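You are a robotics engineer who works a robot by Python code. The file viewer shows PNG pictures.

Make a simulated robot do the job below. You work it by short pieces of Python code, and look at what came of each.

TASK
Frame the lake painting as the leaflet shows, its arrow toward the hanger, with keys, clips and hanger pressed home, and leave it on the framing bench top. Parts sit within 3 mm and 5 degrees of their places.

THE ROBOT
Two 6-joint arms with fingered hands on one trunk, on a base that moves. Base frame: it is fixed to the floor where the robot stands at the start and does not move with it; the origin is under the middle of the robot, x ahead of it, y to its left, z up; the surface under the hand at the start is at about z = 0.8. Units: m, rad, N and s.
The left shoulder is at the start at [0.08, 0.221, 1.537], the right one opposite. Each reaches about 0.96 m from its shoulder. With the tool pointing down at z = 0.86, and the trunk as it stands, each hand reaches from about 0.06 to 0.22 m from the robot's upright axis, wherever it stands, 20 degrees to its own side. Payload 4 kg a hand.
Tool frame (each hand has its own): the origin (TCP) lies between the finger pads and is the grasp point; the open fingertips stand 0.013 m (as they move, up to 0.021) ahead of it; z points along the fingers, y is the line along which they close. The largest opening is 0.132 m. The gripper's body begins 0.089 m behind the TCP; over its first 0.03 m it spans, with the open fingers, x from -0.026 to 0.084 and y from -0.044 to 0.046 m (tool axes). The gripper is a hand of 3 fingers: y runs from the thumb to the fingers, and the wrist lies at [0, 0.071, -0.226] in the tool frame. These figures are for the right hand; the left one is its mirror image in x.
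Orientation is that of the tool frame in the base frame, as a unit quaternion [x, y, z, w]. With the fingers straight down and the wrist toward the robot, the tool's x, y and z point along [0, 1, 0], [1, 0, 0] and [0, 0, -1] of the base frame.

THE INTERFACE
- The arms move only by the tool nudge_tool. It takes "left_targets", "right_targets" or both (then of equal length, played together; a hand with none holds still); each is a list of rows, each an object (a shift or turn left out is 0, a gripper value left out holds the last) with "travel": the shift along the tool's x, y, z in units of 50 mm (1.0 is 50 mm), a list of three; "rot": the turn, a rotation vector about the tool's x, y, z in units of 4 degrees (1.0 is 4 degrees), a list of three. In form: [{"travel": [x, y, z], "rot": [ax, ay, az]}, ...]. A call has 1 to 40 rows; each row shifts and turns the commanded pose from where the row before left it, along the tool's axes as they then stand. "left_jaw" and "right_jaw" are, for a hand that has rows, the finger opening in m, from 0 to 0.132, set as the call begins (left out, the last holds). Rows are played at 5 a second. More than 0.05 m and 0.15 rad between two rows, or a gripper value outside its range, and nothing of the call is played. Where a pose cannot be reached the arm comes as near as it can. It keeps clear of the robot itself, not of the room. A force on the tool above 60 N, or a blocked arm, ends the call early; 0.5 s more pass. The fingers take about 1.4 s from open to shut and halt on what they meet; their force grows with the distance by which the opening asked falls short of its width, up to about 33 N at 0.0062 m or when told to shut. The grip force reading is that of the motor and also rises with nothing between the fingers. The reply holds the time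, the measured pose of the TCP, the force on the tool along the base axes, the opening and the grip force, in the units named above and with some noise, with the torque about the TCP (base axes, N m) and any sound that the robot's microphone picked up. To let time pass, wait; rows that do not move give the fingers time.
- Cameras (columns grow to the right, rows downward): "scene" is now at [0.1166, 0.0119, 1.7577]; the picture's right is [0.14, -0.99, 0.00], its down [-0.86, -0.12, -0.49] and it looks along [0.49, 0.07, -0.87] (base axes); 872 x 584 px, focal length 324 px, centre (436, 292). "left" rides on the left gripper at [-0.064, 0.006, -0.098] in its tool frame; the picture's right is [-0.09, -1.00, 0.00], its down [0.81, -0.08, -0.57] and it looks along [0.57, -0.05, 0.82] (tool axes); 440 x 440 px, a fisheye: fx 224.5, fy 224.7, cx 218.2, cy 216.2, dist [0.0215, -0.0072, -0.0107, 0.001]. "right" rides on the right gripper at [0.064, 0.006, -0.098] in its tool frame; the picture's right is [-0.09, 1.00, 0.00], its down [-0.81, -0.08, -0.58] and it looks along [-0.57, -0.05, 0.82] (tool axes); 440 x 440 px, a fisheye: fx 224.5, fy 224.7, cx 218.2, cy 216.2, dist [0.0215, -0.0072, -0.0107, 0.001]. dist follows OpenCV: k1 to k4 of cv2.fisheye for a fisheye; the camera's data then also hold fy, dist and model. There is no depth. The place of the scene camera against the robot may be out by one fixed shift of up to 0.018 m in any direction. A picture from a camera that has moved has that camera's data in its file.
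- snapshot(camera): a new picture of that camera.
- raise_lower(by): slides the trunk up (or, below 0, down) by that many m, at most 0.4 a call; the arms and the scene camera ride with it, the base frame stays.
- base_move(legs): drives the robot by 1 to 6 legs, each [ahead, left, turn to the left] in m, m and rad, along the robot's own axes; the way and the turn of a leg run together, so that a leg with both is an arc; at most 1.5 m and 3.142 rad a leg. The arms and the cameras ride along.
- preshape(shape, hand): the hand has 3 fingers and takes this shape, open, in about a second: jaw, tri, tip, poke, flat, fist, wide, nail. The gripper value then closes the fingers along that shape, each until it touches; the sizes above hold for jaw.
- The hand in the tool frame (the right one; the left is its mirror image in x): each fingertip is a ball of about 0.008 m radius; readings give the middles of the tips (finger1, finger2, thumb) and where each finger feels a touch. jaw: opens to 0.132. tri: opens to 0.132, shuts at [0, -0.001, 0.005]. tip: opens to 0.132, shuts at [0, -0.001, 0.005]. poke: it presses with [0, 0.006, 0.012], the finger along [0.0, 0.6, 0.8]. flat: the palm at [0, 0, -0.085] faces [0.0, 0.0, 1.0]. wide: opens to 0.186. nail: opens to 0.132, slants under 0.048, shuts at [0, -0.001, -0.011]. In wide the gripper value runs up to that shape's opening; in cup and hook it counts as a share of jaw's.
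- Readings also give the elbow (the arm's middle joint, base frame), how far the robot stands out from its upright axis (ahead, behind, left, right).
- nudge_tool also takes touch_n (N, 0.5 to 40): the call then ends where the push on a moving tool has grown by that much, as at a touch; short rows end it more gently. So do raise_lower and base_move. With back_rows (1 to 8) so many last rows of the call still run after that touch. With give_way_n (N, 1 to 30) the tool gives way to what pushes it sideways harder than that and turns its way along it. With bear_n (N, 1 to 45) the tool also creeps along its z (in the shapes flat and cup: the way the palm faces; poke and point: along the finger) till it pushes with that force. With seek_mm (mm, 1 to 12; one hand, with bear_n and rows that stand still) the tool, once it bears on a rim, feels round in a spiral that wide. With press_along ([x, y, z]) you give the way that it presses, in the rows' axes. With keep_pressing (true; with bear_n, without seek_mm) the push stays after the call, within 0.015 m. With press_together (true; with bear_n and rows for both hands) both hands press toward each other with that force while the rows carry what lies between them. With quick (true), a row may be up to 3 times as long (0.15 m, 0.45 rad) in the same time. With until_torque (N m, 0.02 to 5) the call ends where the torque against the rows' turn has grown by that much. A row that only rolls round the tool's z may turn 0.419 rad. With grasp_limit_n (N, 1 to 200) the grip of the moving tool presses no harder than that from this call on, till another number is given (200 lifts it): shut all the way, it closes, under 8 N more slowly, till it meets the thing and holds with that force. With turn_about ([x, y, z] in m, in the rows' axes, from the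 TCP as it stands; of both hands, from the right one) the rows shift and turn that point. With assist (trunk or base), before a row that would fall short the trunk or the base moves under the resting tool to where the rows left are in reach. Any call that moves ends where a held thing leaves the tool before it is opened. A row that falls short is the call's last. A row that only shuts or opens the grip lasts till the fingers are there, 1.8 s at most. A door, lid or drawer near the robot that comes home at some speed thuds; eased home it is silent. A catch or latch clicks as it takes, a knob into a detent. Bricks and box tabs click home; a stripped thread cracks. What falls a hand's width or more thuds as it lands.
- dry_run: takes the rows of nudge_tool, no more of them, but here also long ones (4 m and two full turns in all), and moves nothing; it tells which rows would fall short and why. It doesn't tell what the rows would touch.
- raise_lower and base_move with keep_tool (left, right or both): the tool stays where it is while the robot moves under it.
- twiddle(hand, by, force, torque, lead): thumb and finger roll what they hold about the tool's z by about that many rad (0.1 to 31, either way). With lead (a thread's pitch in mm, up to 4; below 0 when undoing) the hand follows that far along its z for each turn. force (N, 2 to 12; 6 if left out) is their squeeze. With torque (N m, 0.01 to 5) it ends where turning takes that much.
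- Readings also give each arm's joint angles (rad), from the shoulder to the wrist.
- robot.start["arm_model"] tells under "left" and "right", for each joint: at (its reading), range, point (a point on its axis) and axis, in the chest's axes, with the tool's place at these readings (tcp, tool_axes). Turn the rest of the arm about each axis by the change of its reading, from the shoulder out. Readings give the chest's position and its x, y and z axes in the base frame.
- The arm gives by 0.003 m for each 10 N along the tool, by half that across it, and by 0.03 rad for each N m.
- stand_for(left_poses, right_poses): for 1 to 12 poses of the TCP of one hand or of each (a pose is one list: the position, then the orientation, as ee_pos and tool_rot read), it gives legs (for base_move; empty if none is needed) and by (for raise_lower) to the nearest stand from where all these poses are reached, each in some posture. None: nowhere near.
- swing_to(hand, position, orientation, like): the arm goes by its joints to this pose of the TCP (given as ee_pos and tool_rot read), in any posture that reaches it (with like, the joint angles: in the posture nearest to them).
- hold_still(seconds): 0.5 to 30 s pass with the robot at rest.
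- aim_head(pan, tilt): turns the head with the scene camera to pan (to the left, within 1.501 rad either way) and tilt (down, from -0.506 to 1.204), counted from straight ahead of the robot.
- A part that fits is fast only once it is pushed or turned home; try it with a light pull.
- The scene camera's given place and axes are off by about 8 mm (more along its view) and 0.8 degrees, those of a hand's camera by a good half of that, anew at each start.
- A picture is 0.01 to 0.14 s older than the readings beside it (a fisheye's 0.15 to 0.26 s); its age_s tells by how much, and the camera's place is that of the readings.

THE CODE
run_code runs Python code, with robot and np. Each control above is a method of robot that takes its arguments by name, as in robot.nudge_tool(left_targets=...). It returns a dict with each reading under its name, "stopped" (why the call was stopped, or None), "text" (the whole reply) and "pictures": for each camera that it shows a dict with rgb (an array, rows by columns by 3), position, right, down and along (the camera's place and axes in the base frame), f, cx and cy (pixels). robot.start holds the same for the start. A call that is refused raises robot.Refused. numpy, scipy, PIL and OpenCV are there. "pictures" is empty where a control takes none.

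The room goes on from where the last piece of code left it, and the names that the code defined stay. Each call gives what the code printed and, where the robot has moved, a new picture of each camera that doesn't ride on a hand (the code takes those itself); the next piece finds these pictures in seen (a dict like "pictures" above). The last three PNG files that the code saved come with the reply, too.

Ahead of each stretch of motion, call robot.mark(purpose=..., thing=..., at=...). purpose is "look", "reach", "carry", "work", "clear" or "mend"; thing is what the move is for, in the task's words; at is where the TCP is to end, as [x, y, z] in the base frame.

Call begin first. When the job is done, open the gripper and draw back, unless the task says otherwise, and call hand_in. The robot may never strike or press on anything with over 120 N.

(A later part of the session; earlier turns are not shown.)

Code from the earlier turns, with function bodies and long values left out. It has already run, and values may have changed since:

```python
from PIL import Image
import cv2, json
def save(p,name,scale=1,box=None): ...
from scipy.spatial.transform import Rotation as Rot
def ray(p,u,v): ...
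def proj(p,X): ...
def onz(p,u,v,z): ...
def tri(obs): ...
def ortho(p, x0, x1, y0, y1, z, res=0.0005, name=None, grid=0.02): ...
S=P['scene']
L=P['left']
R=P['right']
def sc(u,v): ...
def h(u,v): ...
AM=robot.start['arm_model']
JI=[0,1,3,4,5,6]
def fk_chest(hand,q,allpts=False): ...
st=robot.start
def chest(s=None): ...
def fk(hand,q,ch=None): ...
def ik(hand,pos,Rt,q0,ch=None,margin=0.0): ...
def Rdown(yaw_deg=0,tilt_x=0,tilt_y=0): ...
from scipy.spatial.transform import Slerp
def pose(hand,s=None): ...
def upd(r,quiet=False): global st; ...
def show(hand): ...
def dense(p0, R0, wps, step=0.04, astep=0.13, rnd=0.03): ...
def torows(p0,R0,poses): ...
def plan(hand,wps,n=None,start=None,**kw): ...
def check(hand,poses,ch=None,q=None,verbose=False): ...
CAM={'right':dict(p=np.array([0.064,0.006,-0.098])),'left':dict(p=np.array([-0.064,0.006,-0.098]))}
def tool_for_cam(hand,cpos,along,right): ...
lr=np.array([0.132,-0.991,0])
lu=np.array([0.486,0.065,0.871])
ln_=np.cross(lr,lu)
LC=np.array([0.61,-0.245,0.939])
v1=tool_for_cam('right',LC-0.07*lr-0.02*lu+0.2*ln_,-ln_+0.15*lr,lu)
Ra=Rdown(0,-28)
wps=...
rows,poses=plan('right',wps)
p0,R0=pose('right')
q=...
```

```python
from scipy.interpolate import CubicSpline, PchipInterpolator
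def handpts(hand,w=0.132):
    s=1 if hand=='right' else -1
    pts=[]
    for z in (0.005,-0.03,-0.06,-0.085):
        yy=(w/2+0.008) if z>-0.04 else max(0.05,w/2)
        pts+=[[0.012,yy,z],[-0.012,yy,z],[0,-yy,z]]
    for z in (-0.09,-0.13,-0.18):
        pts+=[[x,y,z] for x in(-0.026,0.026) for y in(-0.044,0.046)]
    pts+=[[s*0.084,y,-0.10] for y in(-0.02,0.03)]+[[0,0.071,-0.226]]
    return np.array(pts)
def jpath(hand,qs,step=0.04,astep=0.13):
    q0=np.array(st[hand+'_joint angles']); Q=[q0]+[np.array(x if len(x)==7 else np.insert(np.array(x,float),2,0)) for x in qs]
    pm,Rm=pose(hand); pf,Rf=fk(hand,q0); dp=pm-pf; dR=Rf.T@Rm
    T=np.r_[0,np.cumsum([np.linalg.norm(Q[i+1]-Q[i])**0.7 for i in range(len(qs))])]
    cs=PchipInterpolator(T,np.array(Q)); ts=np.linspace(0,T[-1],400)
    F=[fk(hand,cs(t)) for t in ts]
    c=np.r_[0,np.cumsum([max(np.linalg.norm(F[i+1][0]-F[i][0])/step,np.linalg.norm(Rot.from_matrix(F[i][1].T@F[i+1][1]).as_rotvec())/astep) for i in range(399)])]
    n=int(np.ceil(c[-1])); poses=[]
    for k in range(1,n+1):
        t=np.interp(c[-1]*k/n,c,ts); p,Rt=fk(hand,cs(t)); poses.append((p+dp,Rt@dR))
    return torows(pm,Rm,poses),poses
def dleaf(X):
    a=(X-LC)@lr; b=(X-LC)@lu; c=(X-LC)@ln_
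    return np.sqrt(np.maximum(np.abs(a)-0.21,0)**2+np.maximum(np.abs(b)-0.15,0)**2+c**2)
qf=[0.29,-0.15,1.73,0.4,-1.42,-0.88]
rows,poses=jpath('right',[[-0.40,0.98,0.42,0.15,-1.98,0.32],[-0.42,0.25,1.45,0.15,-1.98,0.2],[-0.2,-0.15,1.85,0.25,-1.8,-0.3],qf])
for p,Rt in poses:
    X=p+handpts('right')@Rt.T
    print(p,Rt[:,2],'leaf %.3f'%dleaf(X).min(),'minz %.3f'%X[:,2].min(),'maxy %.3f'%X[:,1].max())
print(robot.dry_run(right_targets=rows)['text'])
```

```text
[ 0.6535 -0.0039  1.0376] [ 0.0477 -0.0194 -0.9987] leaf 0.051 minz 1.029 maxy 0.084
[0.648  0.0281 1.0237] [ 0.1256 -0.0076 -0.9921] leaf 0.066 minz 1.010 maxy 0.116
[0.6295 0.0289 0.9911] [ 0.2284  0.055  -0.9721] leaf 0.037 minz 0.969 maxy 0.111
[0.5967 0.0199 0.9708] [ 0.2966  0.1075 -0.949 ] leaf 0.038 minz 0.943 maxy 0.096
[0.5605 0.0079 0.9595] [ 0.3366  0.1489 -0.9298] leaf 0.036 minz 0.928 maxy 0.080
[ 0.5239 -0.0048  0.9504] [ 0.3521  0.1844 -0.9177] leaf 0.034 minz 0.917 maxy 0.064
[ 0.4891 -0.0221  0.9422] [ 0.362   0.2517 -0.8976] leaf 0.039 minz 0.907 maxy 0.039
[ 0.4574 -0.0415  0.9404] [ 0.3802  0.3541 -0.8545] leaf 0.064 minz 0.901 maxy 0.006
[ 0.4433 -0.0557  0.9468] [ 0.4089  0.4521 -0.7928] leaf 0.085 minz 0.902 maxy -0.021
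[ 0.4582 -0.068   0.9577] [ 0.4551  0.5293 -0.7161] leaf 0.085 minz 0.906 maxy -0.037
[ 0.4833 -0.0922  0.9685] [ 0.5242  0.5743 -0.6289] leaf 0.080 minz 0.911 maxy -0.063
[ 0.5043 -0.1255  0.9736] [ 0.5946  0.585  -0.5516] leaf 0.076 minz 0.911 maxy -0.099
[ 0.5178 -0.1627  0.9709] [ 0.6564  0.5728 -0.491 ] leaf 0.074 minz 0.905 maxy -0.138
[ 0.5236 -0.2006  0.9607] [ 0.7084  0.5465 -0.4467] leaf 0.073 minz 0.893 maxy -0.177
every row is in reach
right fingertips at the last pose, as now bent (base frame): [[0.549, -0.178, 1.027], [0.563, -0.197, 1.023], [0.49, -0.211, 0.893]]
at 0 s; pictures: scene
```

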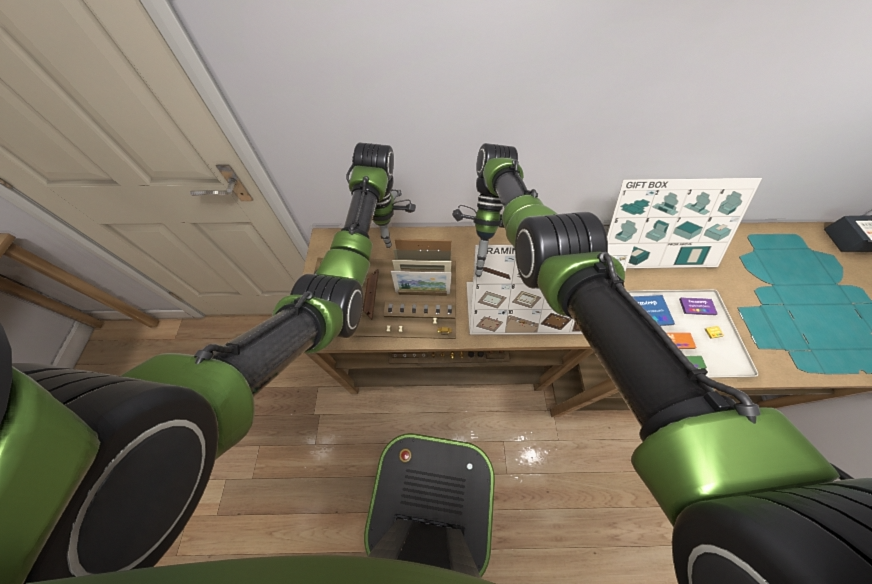

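```python
def dbox(X,lo,hi): return np.linalg.norm(np.maximum(np.maximum(lo-X,X-hi),0),axis=1)
rows,poses=jpath('right',[[-0.39,1.02,0.40,0.15,-1.98,0.32],[-0.43,0.48,1.25,0.25,-1.98,0.2],[-0.35,0.08,1.72,0.35,-1.97,0.0],[0.0,-0.13,1.85,0.38,-1.7,-0.5],qf])
for p,Rt in poses:
    X=p+handpts('right')@Rt.T
    print(p,Rt[:,2],'leaf %.3f'%dleaf(X).min(),'sheets %.3f'%dbox(X,np.array([0.6,0.03,0.8]),np.array([0.76,0.23,0.965])).min(),'maxy %.3f'%X[:,1].max())
print(robot.dry_run(right_targets=rows)['text'])
```

```text
[ 0.6605 -0.0036  1.0459] [ 0.0609 -0.0185 -0.998 ] leaf 0.049 sheets 0.082 maxy 0.084
[0.667  0.0326 1.0514] [ 0.1482  0.0035 -0.989 ] leaf 0.066 sheets 0.071 maxy 0.119
[0.662  0.0528 1.0386] [ 0.2365  0.0902 -0.9675] leaf 0.079 sheets 0.051 maxy 0.131
[0.6339 0.0607 1.0189] [ 0.2991  0.1912 -0.9349] leaf 0.069 sheets 0.042 maxy 0.128
[0.5964 0.059  1.0056] [ 0.3325  0.277  -0.9016] leaf 0.067 sheets 0.062 maxy 0.116
[0.5588 0.0489 0.9983] [ 0.3486  0.3515 -0.8689] leaf 0.074 sheets 0.058 maxy 0.096
[0.5225 0.0328 0.9946] [ 0.355   0.4178 -0.8364] leaf 0.077 sheets 0.057 maxy 0.071
[0.4884 0.0134 0.9885] [ 0.3461  0.4738 -0.8099] leaf 0.080 sheets 0.067 maxy 0.044
[ 0.4729 -0.0202  0.98  ] [ 0.3759  0.5367 -0.7555] leaf 0.075 sheets 0.087 maxy 0.007
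[ 0.4796 -0.057   0.9806] [ 0.4578  0.5785 -0.6752] leaf 0.076 sheets 0.113 maxy -0.032
[ 0.4939 -0.0919  0.9856] [ 0.5409  0.5938 -0.5958] leaf 0.079 sheets 0.139 maxy -0.069
[ 0.5105 -0.1278  0.9878] [ 0.612   0.5912 -0.5254] leaf 0.078 sheets 0.167 maxy -0.105
[ 0.5202 -0.165   0.9782] [ 0.6667  0.5732 -0.4764] leaf 0.076 sheets 0.194 maxy -0.142
[ 0.5236 -0.2006  0.9607] [ 0.7084  0.5465 -0.4467] leaf 0.073 sheets 0.221 maxy -0.177
every row is in reach
right fingertips at the last pose, as now bent (base frame): [[0.549, -0.178, 1.027], [0.563, -0.198, 1.024], [0.49, -0.211, 0.894]]
at 0 s; pictures: scene
```

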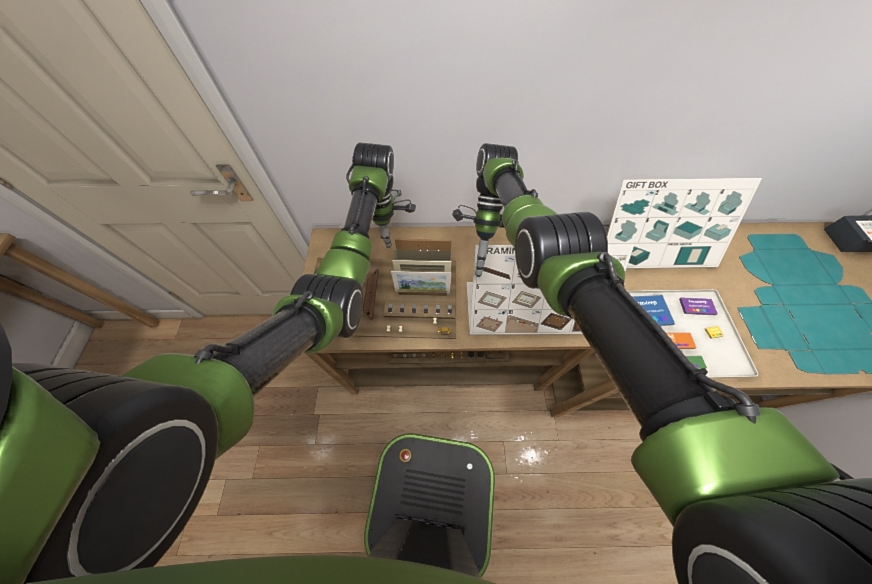

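```python
rows,poses=jpath('right',[[-0.36,1.02,0.40,0.15,-1.98,0.32],[-0.40,0.48,1.25,0.25,-1.98,0.2],[-0.33,0.08,1.72,0.35,-1.97,0.0],[0.0,-0.13,1.85,0.38,-1.7,-0.5],qf])
print(min(dleaf(p+handpts('right')@Rt.T).min() for p,Rt in poses),max((p+handpts('right')@Rt.T)[:,1].max() for p,Rt in poses),len(rows))
PIC={}
def snap(c,key=None,n=1):
    ims=[]
    for i in range(n):
        r=robot.snapshot(camera=c); ims.append(r['pictures'][c])
    p=dict(ims[-1])
    if n>1:
        p['rgb']=np.mean([i['rgb'].astype(float) for i in ims],0).round().astype(np.uint8)
        for k in('position','right','down','along'): p[k]=np.mean([i[k] for i in ims],0)
    if key: PIC[key]=p
    return p
PIC['S0']=S;PIC['L0']=L;PIC['R0']=R
def plane_view(p,O,ax,ay,w,hh,res,name=None):
    us=np.arange(-w/2,w/2,res); vs=np.arange(hh/2,-hh/2,-res)
    U,V=np.meshgrid(us,vs); uv=proj(p,O+U[...,None]*ax+V[...,None]*ay).astype(np.float32)
    im=cv2.remap(p['rgb'],uv[...,0],uv[...,1],cv2.INTER_LANCZOS4)
    if name: Image.fromarray(im).save(name)
    return im
robot.mark(purpose='look',thing='leaflet',at=[float(x) for x in poses[-1][0]])
k=len(rows)-4
r=upd(robot.nudge_tool(right_targets=rows[:k])); show('right'); print(poses[k-1][0])
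snap('right','R1',3)
if not r['stopped']:
    r=upd(robot.nudge_tool(right_targets=rows[k:])); show('right'); print(poses[-1][0])
    snap('right','R2',4)
    plane_view(PIC['R1'],LC,lr,lu,0.48,0.36,0.0004,'a.png')
    plane_view(PIC['R2'],LC,lr,lu,0.48,0.36,0.0004,'b.png')
```

```text
0.04348158093015879 0.11407523000480596 14
t 3.2 stopped None
  | right joints allow a turn about the tool's z of: [3.316, -2.443]
right pos [ 0.4782 -0.0627  0.9828] yaw 12.25 z [ 0.4728  0.5762 -0.6667] F [0.4, 0.4, 0.5] T [0.0, 0.03, 0.04] w 0.1321 g 0.0 q [-0.113, -0.101, 0.0, 1.845, 0.365, -1.801, -0.344]
[ 0.4817 -0.063   0.981 ]
t 4.7 stopped None
  | right joints allow a turn about the tool's z of: [4.189, -1.571]
right pos [ 0.5195 -0.2036  0.9631] yaw 18.95 z [ 0.7115  0.5453 -0.4433] F [0.0, 0.4, -0.2] T [-0.02, -0.01, 0.0] w 0.1321 g 0.1 q [0.295, -0.154, 0.0, 1.738, 0.4, -1.424, -0.885]
[ 0.5236 -0.2006  0.9607]
at 5 s; pictures: scene, a.png, b.png
```

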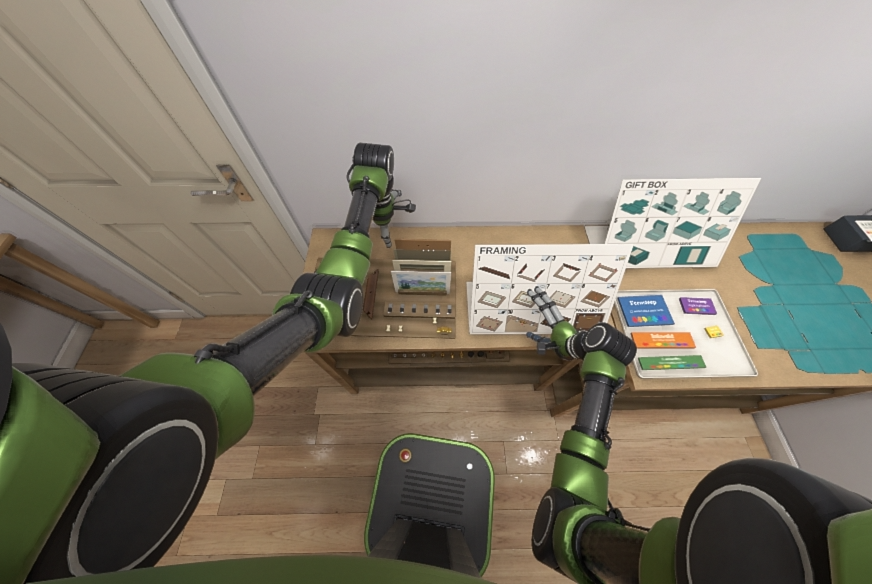

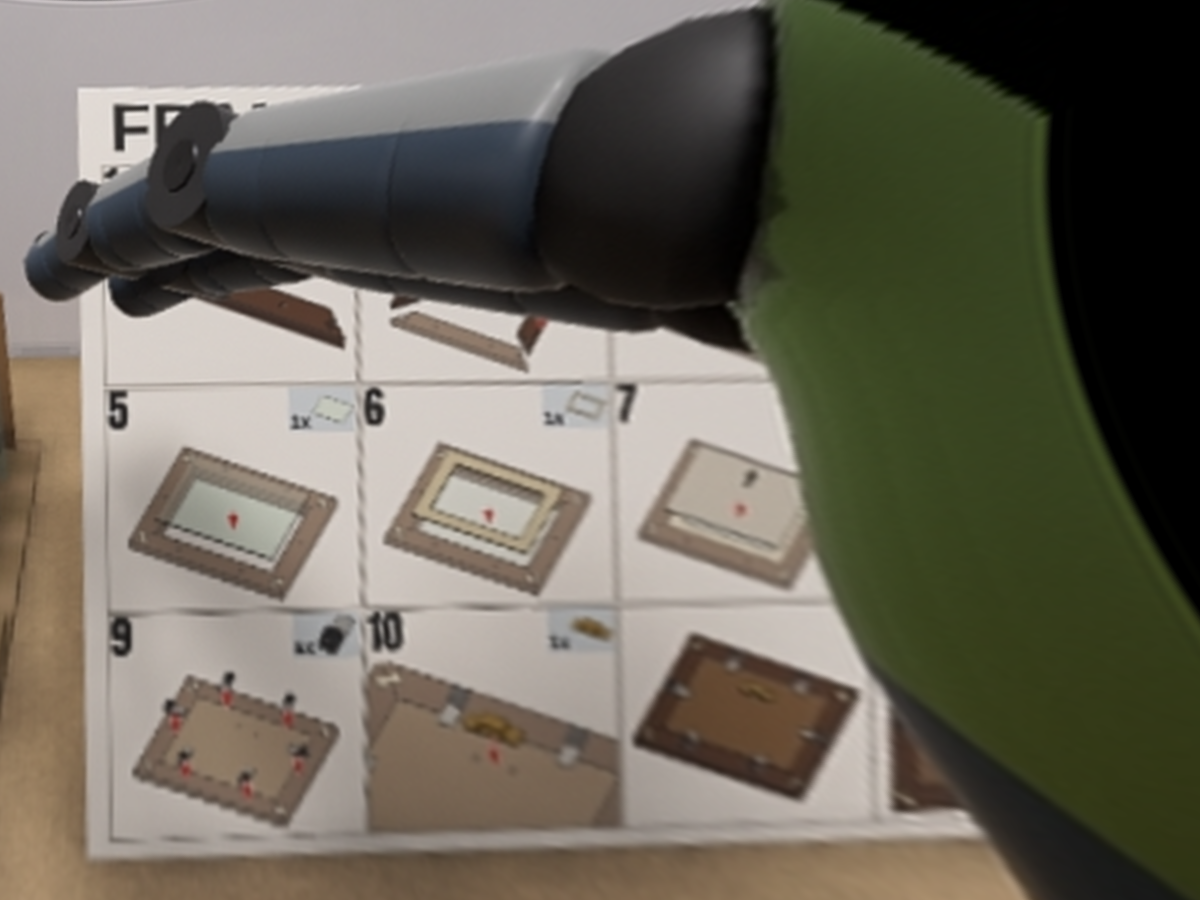

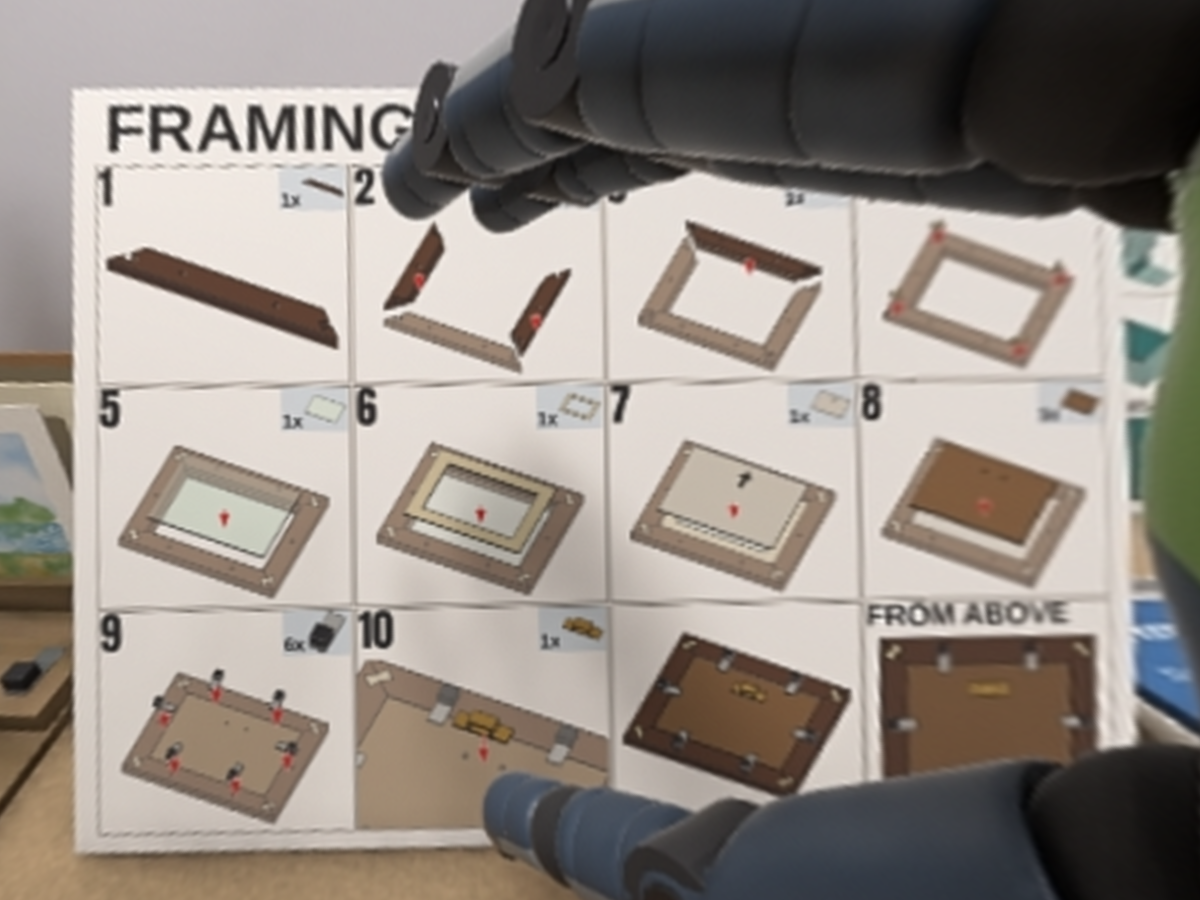

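```python
r=robot.snapshot(camera='right'); print(r['text']); print(r.keys())
pp=[robot.snapshot(camera='right') for i in range(8)]
print(np.array([x['pictures']['right']['position'] for x in pp]))
if 'right_ee_pos' in pp[0]: print(np.array([x['right_ee_pos']+x['right_tool_rot'] for x in pp]))
print(fk('right',st['right_joint angles'])[0],st['right_ee_pos'],st['chest position'],st['chest axes'],st['robot x, y, heading'])
snap('right','R2',10)
im=plane_view(PIC['R2'],LC,lr,lu,0.48,0.36,0.00016)
def crop(im,box,s=2.5): return im[int(box[1]*s):int(box[3]*s),int(box[0]*s):int(box[2]*s)]
Image.fromarray(crop(im,(90,600,620,840))).save('a.png')
Image.fromarray(crop(im,(600,590,1130,830))).save('b.png')
Image.fromarray(crop(im,(600,170,1130,610))).save('c.png')
```

```text
taken
dict_keys(['stopped', 'text', 'taken', 'pictures'])
[[ 0.4177 -0.2023  1.0196]
 [ 0.4177 -0.2023  1.0196]
 [ 0.4177 -0.2023  1.0196]
 [ 0.4177 -0.2023  1.0196]
 [ 0.4177 -0.2023  1.0196]
 [ 0.4177 -0.2023  1.0196]
 [ 0.4177 -0.2023  1.0196]
 [ 0.4177 -0.2023  1.0196]]
[ 0.5159 -0.201   0.9658] [0.5195, -0.2036, 0.9631] [0.0032, 0.0013, 1.5374] [[1.0, 0.0, -0.0025], [0.0, 1.0, 0.0], [0.0025, 0.0, 1.0]] [0.0026, -0.0018, 0.003]
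at 5 s; pictures: a.png, b.png, c.png
```

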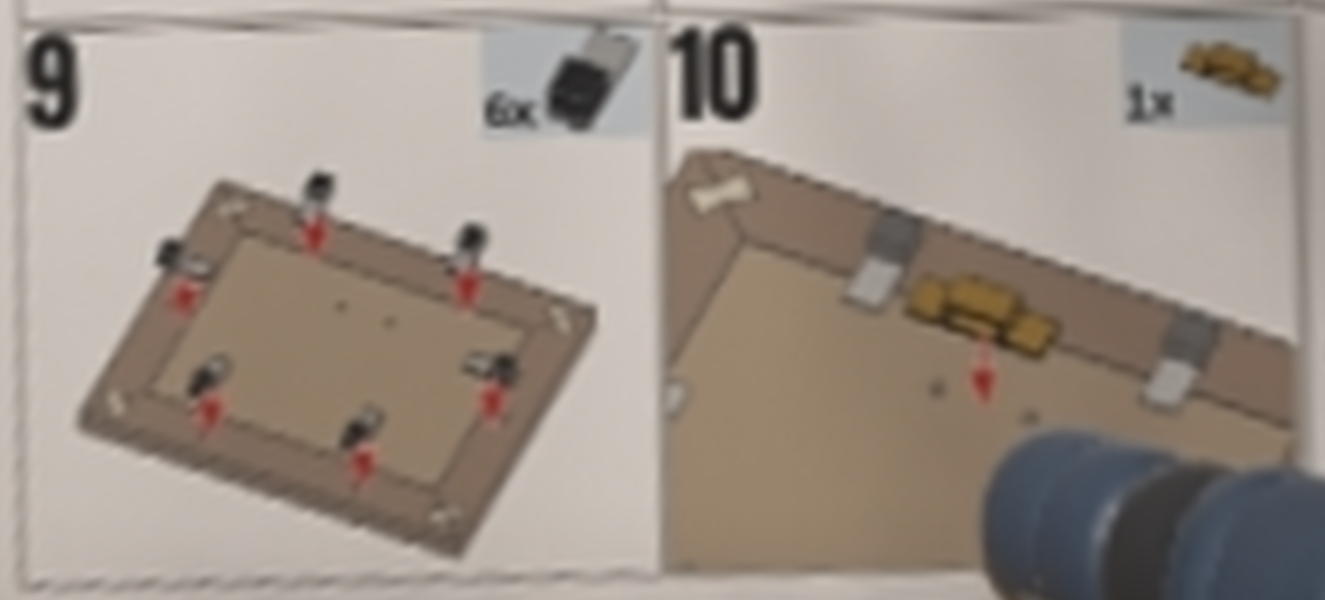

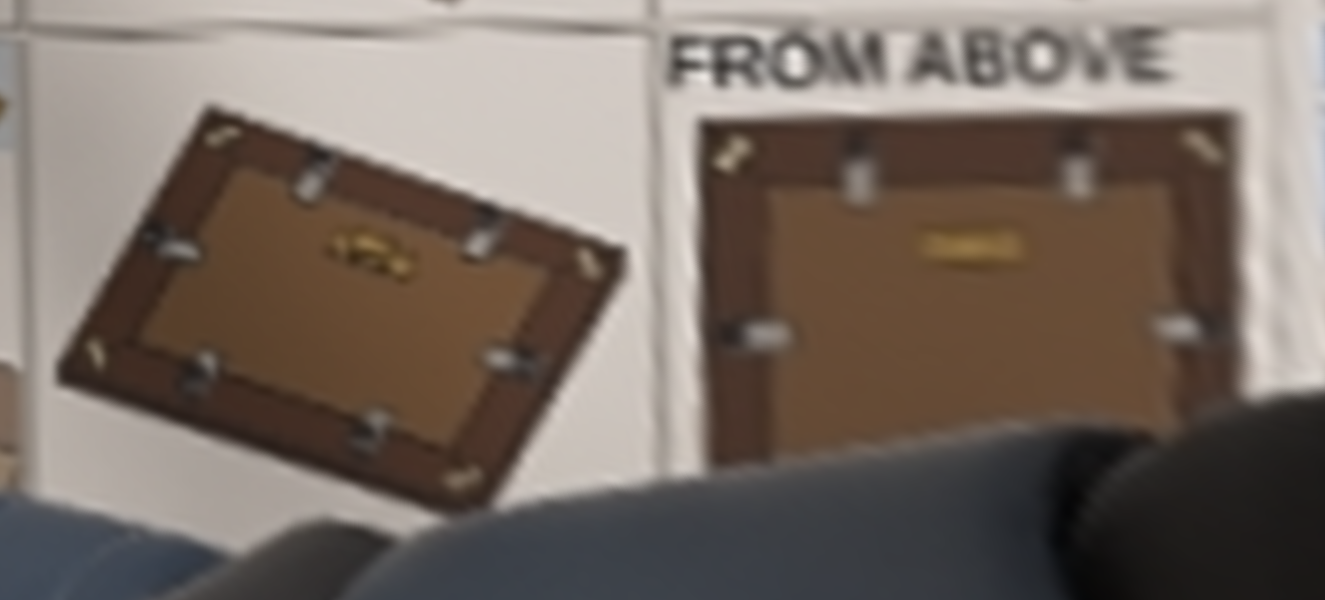

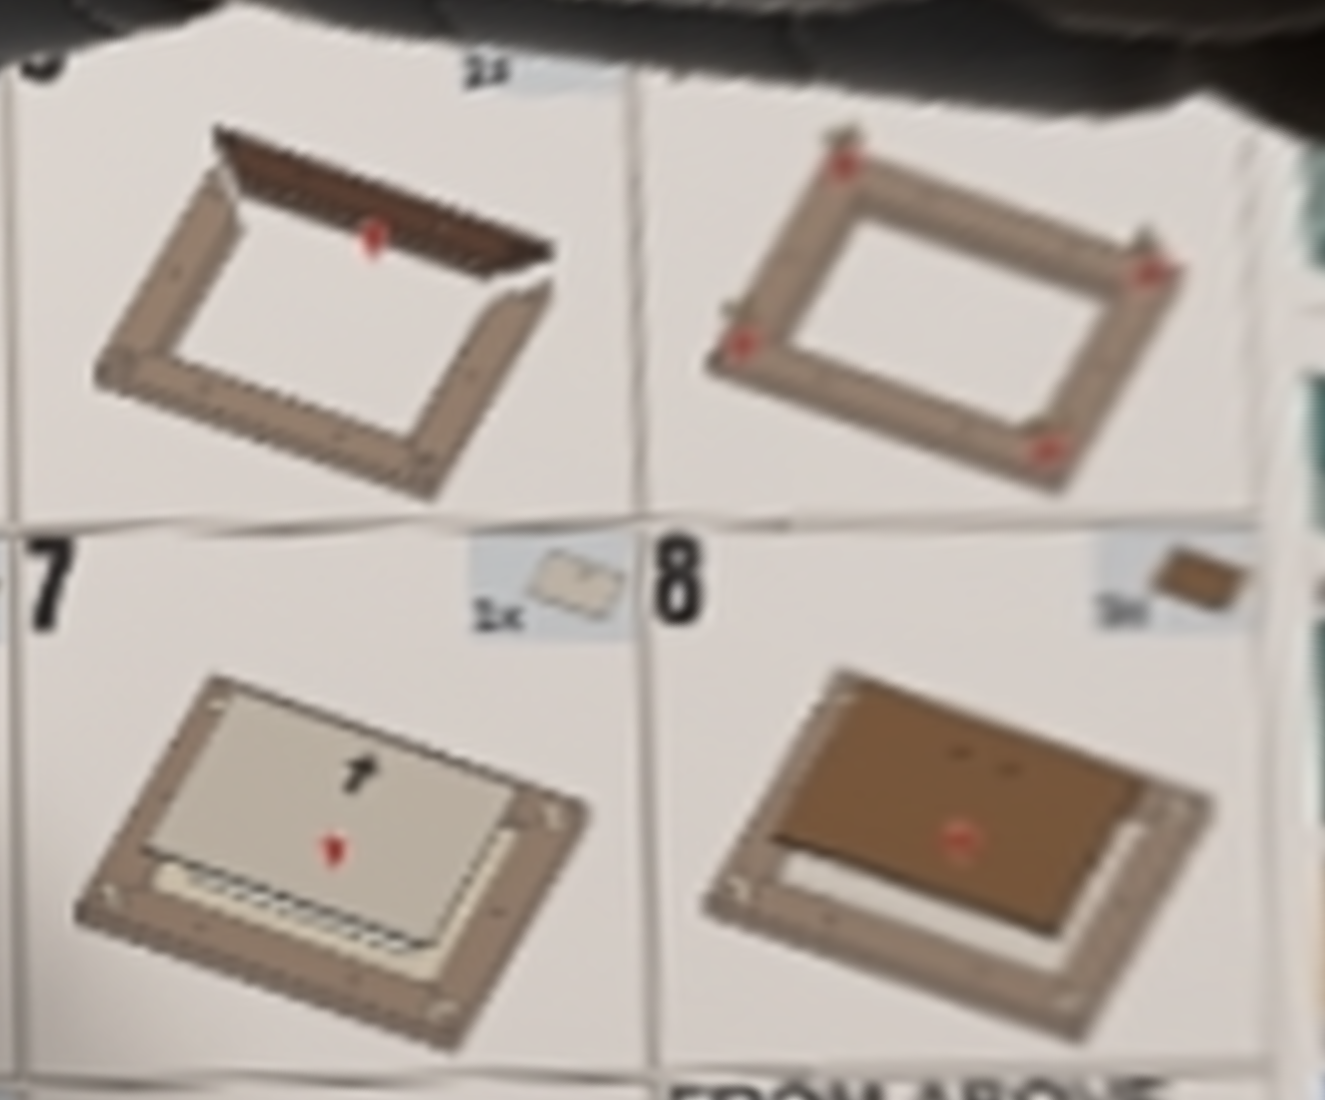

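```python
def rotm(a,t):
    K=np.array([[0,-a[2],a[1]],[a[2],0,-a[0]],[-a[1],a[0],0]]); return np.eye(3)+np.sin(t)*K+(1-np.cos(t))*K@K
def ang_about(a,u,v):
    u=u-a*(a@u); v=v-a*(a@v); return np.arctan2(a@np.cross(u,v),u@v)
KM={}
for hnd in('left','right'):
    m=AM[hnd]; A=[np.array(a)/max(np.linalg.norm(a),1e-9) for a in m['axis']]; Pp=[np.array(p) for p in m['point']]
    R0=Rot.from_matrix(np.array(m['tool_axes']).T).as_matrix()
    KM[hnd]=dict(A=A,P=Pp,R0=R0,w=R0.T@(Pp[5]-np.array(m['tcp'])),at=np.array(m['at']),rg=np.array(m['range']))
def wrap(x): return (x+np.pi)%(2*np.pi)-np.pi
def aik(hand,pos,Rt,ch=None):
    c,C=ch or chest(); k=KM[hand]; A,Pp,at=k['A'],k['P'],k['at']
    Rr=C.T@Rt; W=C.T@(np.array(pos)-c)+Rr@k['w']; Sh=Pp[1]
    d1=ang_about(A[0],Pp[5]-Sh,W-Sh); R1=rotm(A[0],d1); Wl=R1.T@(W-Sh)
    e=Pp[3]-Sh; f=Pp[5]-Pp[3]; L1=np.linalg.norm(e); L2=np.linalg.norm(f); D=np.linalg.norm(Wl)
    cs=(D*D-L1*L1-L2*L2)/(2*L1*L2)
    if abs(cs)>1: return []
    out=[]; rel0=ang_about(A[3],e,f)
    for sg in(1,):
        d4=sg*np.arccos(cs)-rel0; R4=rotm(A[3],d4)
        d2=ang_about(A[1],e+R4@f,Wl); Ra=R1@rotm(A[1],d2)@R4
        M=Ra.T@Rr@k['R0'].T; t=M@A[6]
        phi0=ang_about(A[5],A[4],A[6]); be=np.arccos(np.clip(A[4]@t,-1,1))
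        for s2 in(1,-1):
            d6=wrap(s2*be-phi0); R6=rotm(A[5],d6); d5=ang_about(A[4],R6@A[6],t)
            N=(rotm(A[4],d5)@R6).T@M; d7=ang_about(A[6],A[5],N@A[5])
            q=wrap(at+np.array([d1,d2,0,d4,d5,d6,d7]))
            mg=np.min(np.minimum(q[JI]-k['rg'][JI,0],k['rg'][JI,1]-q[JI]))
            mg=min(mg,(L1+L2-D)*5)
            out.append((mg,q))
    return out
for hnd in('left','right'):
    print(aik(hnd,*fk(hnd,st[hnd+'_joint angles'])),st[hnd+'_joint angles'])
def best(hand,pos,Rt,ch,flip=False):
    o=[x for x in aik(hand,pos,Rt,ch) if flip or x[1][5]<0]
    return max([x[0] for x in o],default=-1)
# maps in a bench-aligned frame, robot at (ub,vb)
def chs(ub,vb,dz): return (np.array([ub+0.004,vb,1.537+dz]),np.eye(3))
for ub,vb,dz in[(0.12,0.17,0.0),(0.12,0.17,-0.05),(0.05,0.17,-0.05),(0.05,0.17,-0.1)]:
    print('stand',ub,vb,dz,' yaw from -180 to 180 by 15')
    for hnd in('left','right'):
        for nm,pt in[('far L',(0.72,0.38,0.83)),('far R',(0.72,0.22,0.83)),('near L',(0.51,0.38,0.83)),('near R',(0.51,0.22,0.83)),('mid hi',(0.62,0.3,0.9)),('clip L',(0.56,0.14,0.83)),('clip R',(0.56,-0.05,0.83)),('rack',(0.66,0.04,0.96))]:
            print('%5s %7s'%(hnd,nm),''.join(('#' if best(hnd,pt,Rdown(y),chs(ub,vb,dz))>0.02 else ('f' if best(hnd,pt,Rdown(y),chs(ub,vb,dz),True)>0.02 else '.'))+(' ' if y%90==75 else '') for y in range(-180,181,15)))
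```

```text
[(np.float64(-0.2792101290691291), array([0.    , 0.644 , 0.    , 1.0869, 3.1416, 1.929 , 3.1416])), (np.float64(0.07817920712189097), array([ 0.    ,  0.644 ,  0.    ,  1.0869, -0.    , -1.929 ,  0.    ]))] [0.0, 0.644, 0.0, 1.087, 0.0, -1.929, 0.0]
[(np.float64(0.1207193740796706), array([ 0.2949, -0.154 ,  0.    ,  1.7381, -2.7416,  1.4239,  2.2567])), (np.float64(0.5831161904245401), array([ 0.2949, -0.154 ,  0.    ,  1.7381,  0.4   , -1.424 , -0.8849]))] [0.295, -0.154, 0.0, 1.738, 0.4, -1.424, -0.885]
stand 0.12 0.17 0.0  yaw from -180 to 180 by 15
 left   far L .##### #..... ...... ###### .
 left   far R ####.. ...... ...... .####. #
 left  near L .##### ####.. ...### ###### .
 left  near R ###### ###... ###### ####.# #
 left  mid hi ###### ##.... ...### #####. #
 left  clip L ###### ###### ###### ####.# #
 left  clip R #..... ...... ...... ###### #
 left    rack ###### ...... ..#### ###### #
right   far L ...... ...... ...... ...... .
right   far R ##.##. ...... ...... ...... #
right  near L ###### ####.. ...... ....## #
right  near R ###.## ###### ###### ###### #
right  mid hi ###.## #####. ...... .##### #
right  clip L ##.### ###### ###### ###### #
right  clip R .##### #####. ..#### ###### .
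right    rack #.#### ###... ...... ###### #
stand 0.12 0.17 -0.05  yaw from -180 to 180 by 15
 left   far L .##### ###... ....## ###### .
 left   far R ###### ...... ....## #####. #
 left  near L .##### ###... ....## ###### .
 left  near R ###### #..... ..#### ####.# #
 left  mid hi ###### #..... ....## #####. #
 left  clip L ###### ##.... .##### ####.# #
 left  clip R ###... ...... ...### ###### #
 left    rack ###### #..... .##### ####.# #
right   far L ...... ...... ...... ...... .
right   far R ##.### #..... ...... ...### #
right  near L ###### ###### ...... ..#### #
right  near R ###.## ###### ...... ###### #
right  mid hi ###.## ###### ##..## ###### #
right  clip L ##.### #####. .....# ###### #
right  clip R .##### ###... ....## ###### .
right    rack #.#### ##.... ...... ###### #
stand 0.05 0.17 -0.05  yaw from -180 to 180 by 15
 left   far L .####. ...... ...... ..#### .
 left   far R ###... ...... ...... ..###. #
 left  near L .##### ###... ....## ###### .
 left  near R ###### ##.... ..#### ###### #
 left  mid hi ###### ##.... ....## #####. #
 left  clip L ###### ###### ###### ####.# #
 left  clip R #..... ...... ...... ###.## #
 left    rack #####. ...... ....## ####.# #
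right   far L ...... ...... ...... ...... .
right   far R ...... ...... ...... ...... .
right  near L ###.## ###... ...... ....## #
right  near R ##.### ###### ##..## ###### #
right  mid hi ##.### ###... ...... ..#### #
right  clip L ###### ###### #..### ###### #
right  clip R .##### ####.. ...### ###### .
right    rack #.#### ###... ...... ###### #
stand 0.05 0.17 -0.1  yaw from -180 to 180 by 15
 left   far L .##### #..... ...... ###### .
 left   far R #####. ...... ...... #####. #
 left  near L .##### ##.... .....# ###### .
 left  near R ###### #..... ...### ####.# #
 left  mid hi ###### #..... .....# #####. #
 left  clip L ###### #..... ..#### ####.# #
 left  clip R ###... ...... ....## ###.## #
 left    rack ###### ...... ...### ####.# #
right   far L ...... ...... ...... ...... .
right   far R #####. ...... ...... .....# #
right  near L ###.## #####. ...... ..#### #
right  near R ##.### #####. ...... .##### #
right  mid hi ##.### #####. ...... .##### #
right  clip L ##.### ####.. ...... ###### #
right  clip R .##### ##.... .....# ###### .
right    rack #.#### ##.... ...... ###### #
at 5 s; pictures: none, as the robot has not moved
```

```python
def Rzy(z,y):
    z=np.array(z,float); z/=np.linalg.norm(z); y=np.array(y,float); y-=z*(y@z); y/=np.linalg.norm(y); return np.array([np.cross(y,z),y,z]).T
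d2r=np.radians
tests=[('R4pick','left',(0.62,0.39,0.82),Rdown(-90)),('far180','left',(0.745,0.29,0.82),Rdown(-180)),('near-180','left',(0.5,0.29,0.82),Rdown(-180)),('near+180R','right',(0.58,0.29,0.82),Rdown(180)),('R2pickR','right',(0.6,0.28,0.82),Rdown(90)),
('farclip','left',(0.745,0.24,0.83),Rdown(-90)),('farclip+','left',(0.745,0.24,0.83),Rdown(90)),('clipR','left',(0.56,-0.05,0.83),Rdown(90)),('clipR-','left',(0.56,-0.05,0.83),Rdown(-90)),
('top0 f','left',(0.63,0.04,0.94),Rdown(0)),('top0 b','left',(0.75,0.04,0.94),Rdown(0)),
('side f','left',(0.63,0.11,0.89),Rzy([0,-1,0],[1,0,0])),('side b','left',(0.75,0.11,0.89),Rzy([0,-1,0],[1,0,0])),('side out','left',(0.7,0.33,0.93),Rzy([0,-1,0],[1,0,0])),
('lay-v','left',(0.64,0.37,0.85),Rzy([0,-1,-0.2],[0,0,1])),('lay+u','left',(0.58,0.29,0.85),Rzy([1,0,-0.3],[0,0,1]))]
print(' '*18,' '.join('%9s'%t[0] for t in tests))
for ub,vb,dz in[(0.12,0.17,-0.05),(0.12,0.22,-0.05),(0.12,0.22,-0.1),(0.12,0.22,-0.2),(0.14,0.2,-0.05),(0.14,0.2,-0.12),(0.14,0.25,-0.05),(0.14,0.25,-0.12)]:
    print('%18s'%str((ub,vb,dz)),' '.join('%9.2f'%best(t[1],t[2],t[3],chs(ub,vb,dz)) for t in tests))
S1=snap('scene','S1',4)
TH=d2r(7.6); UB=np.array([np.cos(TH),np.sin(TH),0]); VB=np.array([-np.sin(TH),np.cos(TH),0])
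for nm,uv,z in[('door bottom',(250,318),0),('leg L',(356,392),0),('leg R',(538,388),0),('table leg',(155,325),0),('base front',(430,436),0.2)]:
    X=onz(S1,*uv,z); print(nm,X@UB,X@VB)
d=ray(S1,215,192); t=(0.90-S1['position']@UB)/(d@UB); X=S1['position']+t*d; print('handle',X@UB,X@VB,X[2])
```

```text
R4pick    far180  near-180 near+180R   R2pickR   farclip  farclip+     clipR    clipR-    top0 f    top0 b    side f    side b  side out     lay-v     lay+u
(0.12, 0.17, -0.05)      0.42      0.18      0.42      0.41      0.00     -1.00      0.10      0.24     -1.00     -0.05     -1.00     -1.00     -1.00     -1.00      0.05      0.77
(0.12, 0.22, -0.05)      0.35      0.27      0.62      0.53      0.14     -1.00      0.06      0.09     -1.00      0.01     -1.00     -1.00     -1.00     -1.00      0.11      0.81
(0.12, 0.22, -0.1)      0.23      0.26      0.54      0.71      0.08      0.01      0.21      0.24     -1.00     -0.07     -1.00     -1.00     -1.00     -1.00      0.29      0.80
(0.12, 0.22, -0.2)      0.02      0.18      0.39      0.58     -0.17      0.09      0.44      0.50     -1.00     -0.32     -1.00     -0.04     -1.00     -0.39      0.20      0.48
(0.14, 0.2, -0.05)      0.36      0.27      0.60      0.53      0.14     -1.00      0.15      0.20     -1.00     -0.02     -1.00     -1.00     -1.00     -1.00      0.15      0.77
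(0.14, 0.2, -0.12)      0.20      0.20      0.50      0.76     -0.01      0.17      0.36      0.41     -1.00     -0.22     -1.00      0.00     -1.00     -1.00      0.36      0.68
(0.14, 0.25, -0.05)      0.30      0.30      0.76      0.65      0.18     -1.00      0.11      0.05     -1.00     -1.00     -1.00     -1.00     -1.00     -1.00      0.20      0.80
(0.14, 0.25, -0.12)      0.13      0.32      0.61      0.67     -0.01      0.07      0.31      0.25     -1.00     -0.09     -1.00     -1.00     -1.00     -1.00      0.41      0.74
door bottom 0.9262548937617257 1.11170354029431
leg L 0.49707289924490766 0.42350363967268223
leg R 0.5225441421199434 -0.5469686211588917
table leg 0.8782904464470371 1.6598738676742757
base front 0.26496683355855194 0.023582156509689273
handle 0.9 0.7074981491920816 1.0147905716242929
at 5 s; pictures: none, as the robot has not moved
```

```python
def qsol(hand,pos,Rt,ch=None,near=None):
    o=aik(hand,pos,Rt,ch); near=np.array(st[hand+'_joint angles']) if near is None else near
    o=[x for x in o if x[0]>0]
    if not o: return None
    return min(o,key=lambda x:np.abs(x[1]-near).sum())[1]
def jposes(hand,qs,n=None,step=0.04,astep=0.13,q0=None,start=None):
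    q0=np.array(st[hand+'_joint angles']) if q0 is None else q0; Q=[q0]+[np.array(x if len(x)==7 else np.insert(np.array(x,float),2,0)) for x in qs]
    pm,Rm=start or pose(hand); pf,Rf=fk(hand,q0); dp=pm-pf; dR=Rf.T@Rm
    T=np.r_[0,np.cumsum([np.linalg.norm(Q[i+1]-Q[i])**0.7+1e-6 for i in range(len(qs))])]
    cs=PchipInterpolator(T,np.array(Q)); ts=np.linspace(0,T[-1],200)
    F=[fk(hand,cs(t)) for t in ts]
    c=np.r_[0,np.cumsum([max(np.linalg.norm(F[i+1][0]-F[i][0])/step,np.linalg.norm(Rot.from_matrix(F[i][1].T@F[i+1][1]).as_rotvec())/astep)+1e-9 for i in range(199)])]
    n=n or int(np.ceil(c[-1])); poses=[]
    for k in range(1,n+1):
        t=np.interp(c[-1]*k/n,c,ts); p,Rt=fk(hand,cs(t)); w=1-k/n
        poses.append((p+dp*w,Rt@Rot.from_rotvec(Rot.from_matrix(dR).as_rotvec()*w).as_matrix()))
    return torows(pm,Rm,poses),poses
qL=qsol('left',[0.45,0.13,1.0],Rdown(-90,0,0)); qR=qsol('right',[0.41,-0.2,1.0],Rdown(90))
print(qL,qR,aik('left',[0.45,0.13,1.0],Rdown(-90)),aik('right',[0.41,-0.2,1.0],Rdown(90)))
```

```text
None [-0.2668 -0.0837  0.      1.9533 -0.7382 -1.9698 -1.5678] [(np.float64(-0.04143457948677565), array([-0.4107,  0.0779,  0.    ,  1.7737,  2.4171,  2.0486,  1.7009])), (np.float64(-0.04140939723015169), array([-0.4107,  0.0779,  0.    ,  1.7737, -0.7244, -2.0485, -1.4407]))] [(np.float64(0.03744897644969214), array([-0.2668, -0.0837,  0.    ,  1.9533,  2.4034,  1.9697,  1.5739])), (np.float64(0.03736528879783929), array([-0.2668, -0.0837,  0.    ,  1.9533, -0.7382, -1.9698, -1.5678]))]
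at 5 s; pictures: none, as the robot has not moved
```

```python
def Rlean(yaw,fwd=0,left=0,base=0):
    return Rot.from_euler('z',base,degrees=True).as_matrix()@Rot.from_euler('xy',[left,-fwd],degrees=True).as_matrix()@Rdown(yaw)
qL=qsol('left',[0.45,0.13,0.98],Rlean(-90,6)); qR=qsol('right',[0.41,-0.2,0.98],Rlean(90,3))
qLm=qsol('left',[0.60,0.19,1.04],Rlean(-40,26)); print(qL,qR,qLm)
qRm=qsol('right',[0.44,-0.2,0.98],Rlean(50,25,15)); print(qRm)
rl,pl=jposes('left',[qLm,qL]); n=len(rl); rr,pr=jposes('right',[qRm,qR]); n=max(n,len(rr))
rl,pl=jposes('left',[qLm,qL],n); rr,pr=jposes('right',[qRm,qR],n)
ok=True
for (p,Rt),(p2,Rt2) in zip(pl,pr):
    X=p+handpts('left')@Rt.T; X2=p2+handpts('right')@Rt2.T
    a=dbox(X,np.array([0.6,0.03,0.8]),np.array([0.76,0.23,0.965])).min(); b=dleaf(X2).min(); c=np.linalg.norm(X[:,None]-X2[None],axis=2).min()
    print(p,p2,'sheets %.3f leaf %.3f hands %.3f'%(a,b,c)); ok&=(a>0.025 and b>0.03 and c>0.1)
d=robot.dry_run(left_targets=rl,right_targets=rr)['text']; print(d)
if ok and 'fall short' not in d:
    robot.mark(purpose='reach',thing='frame rails',at=[float(x) for x in pl[-1][0]])
    r=upd(robot.nudge_tool(left_targets=rl,right_targets=rr)); show('left'); show('right')
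    save(snap('left','L1',4),'l.png',2.5); save(snap('right','R3',4),'r.png',2.5); save(snap('scene','S2',4),'s.png',5,(290,215,490,360))
```

```text
[-0.4353  0.0133  0.      1.7864 -0.7235 -1.9466 -1.3229] [-0.2762 -0.1226  0.      1.9323 -0.7251 -1.8912 -1.4849] None
[-0.0462 -0.1942  0.      2.0116 -0.2907 -1.8296 -0.8965]
Traceback (most recent call last):
  File "code14", line 7, in <module>
    rl,pl=jposes('left',[qLm,qL]); n=len(rl); rr,pr=jposes('right',[qRm,qR]); n=max(n,len(rr))
          ~~~~~~^^^^^^^^^^^^^^^^^
  File "code13", line 8, in jposes
    q0=np.array(st[hand+'_joint angles']) if q0 is None else q0; Q=[q0]+[np.array(x if len(x)==7 else np.insert(np.array(x,float),2,0)) for x in qs]
                                                                                       ~~~^^^
TypeError: object of type 'NoneType' has no len()
at 5 s; pictures: none, as the robot has not moved
```

```python
qLm=np.array([-0.2,0.42,0,1.42,-0.4,-1.97,-0.65])
rl,pl=jposes('left',[qLm,qL]); n=len(rl); rr,pr=jposes('right',[qRm,qR]); n=max(n,len(rr))
rl,pl=jposes('left',[qLm,qL],n); rr,pr=jposes('right',[qRm,qR],n)
ok=True
for (p,Rt),(p2,Rt2) in zip(pl,pr):
    X=p+handpts('left')@Rt.T; X2=p2+handpts('right')@Rt2.T
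    a=dbox(X,np.array([0.6,0.03,0.8]),np.array([0.76,0.23,0.965])).min(); b=dleaf(X2).min(); c=np.linalg.norm(X[:,None]-X2[None],axis=2).min()
    print(p,p2,'sheets %.3f leaf %.3f hands %.3f'%(a,b,c)); ok&=(a>0.025 and b>0.03 and c>0.1)
d=robot.dry_run(left_targets=rl,right_targets=rr)['text']; print(d)
if ok and 'fall short' not in d:
    robot.mark(purpose='reach',thing='frame rails',at=[float(x) for x in pl[-1][0]])
    r=upd(robot.nudge_tool(left_targets=rl,right_targets=rr)); show('left'); show('right')
    save(snap('left','L1',4),'l.png',2.5); save(snap('right','R3',4),'r.png',2.5); save(snap('scene','S2',4),'s.png',5,(290,215,490,360))
```

```text
[0.7218 0.208  1.0463] [ 0.5046 -0.1948  0.9632] sheets 0.041 leaf 0.086 hands 0.327
[0.7138 0.1957 1.0477] [ 0.4899 -0.1898  0.9647] sheets 0.043 leaf 0.094 hands 0.309
[0.7027 0.1832 1.047 ] [ 0.476  -0.1884  0.9678] sheets 0.043 leaf 0.104 hands 0.295
[0.6886 0.1709 1.0445] [ 0.4632 -0.19    0.972 ] sheets 0.043 leaf 0.113 hands 0.284
[0.672  0.159  1.0408] [ 0.4522 -0.1941  0.9764] sheets 0.041 leaf 0.121 hands 0.271
[0.6531 0.1479 1.0362] [ 0.4438 -0.1995  0.9788] sheets 0.040 leaf 0.127 hands 0.259
[0.6318 0.138  1.0306] [ 0.4382 -0.2039  0.9785] sheets 0.038 leaf 0.130 hands 0.249
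[0.6069 0.1301 1.0231] [ 0.4337 -0.2044  0.9799] sheets 0.043 leaf 0.134 hands 0.234
[0.5791 0.1246 1.0142] [ 0.4294 -0.2035  0.9812] sheets 0.056 leaf 0.139 hands 0.223
[0.5489 0.1219 1.0049] [ 0.4249 -0.2021  0.982 ] sheets 0.052 leaf 0.145 hands 0.211
[0.5169 0.1218 0.9956] [ 0.4201 -0.201   0.982 ] sheets 0.066 leaf 0.152 hands 0.193
[0.4837 0.1246 0.9872] [ 0.4151 -0.2002  0.9814] sheets 0.099 leaf 0.159 hands 0.183
[0.45   0.1301 0.98  ] [ 0.41   -0.2     0.9799] sheets 0.138 leaf 0.166 hands 0.183
every row is in reach
left fingertips at the last pose, as now bent (base frame): [[0.439, 0.057, 0.974], [0.463, 0.057, 0.977], [0.451, 0.206, 0.976]]
right fingertips at the last pose, as now bent (base frame): [[0.399, -0.124, 0.974], [0.423, -0.124, 0.975], [0.411, -0.273, 0.975]]
t 7.9 stopped None
  | left joints allow a turn about the tool's z of: [1.745, 0.0]
  | right joints allow a turn about the tool's z of: [0.175, -1.396]
left pos [0.452  0.1298 0.9806] yaw -90.11 z [ 0.1099 -0.0001 -0.9939] F [0.3, -0.2, 0.0] T [-0.01, 0.01, 0.03] w 0.1321 g 0.1 q [-0.438, 0.005, 0.0, 1.803, -0.728, -1.948, -1.323]
right pos [ 0.4109 -0.1972  0.9789] yaw 90.23 z [ 0.054  -0.0019 -0.9985] F [0.7, 0.2, -0.4] T [0.01, 0.0, 0.02] w 0.1321 g 0.0 q [-0.288, -0.131, 0.0, 1.941, -0.726, -1.895, -1.477]
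at 8 s; pictures: scene, l.png, r.png, s.png
```

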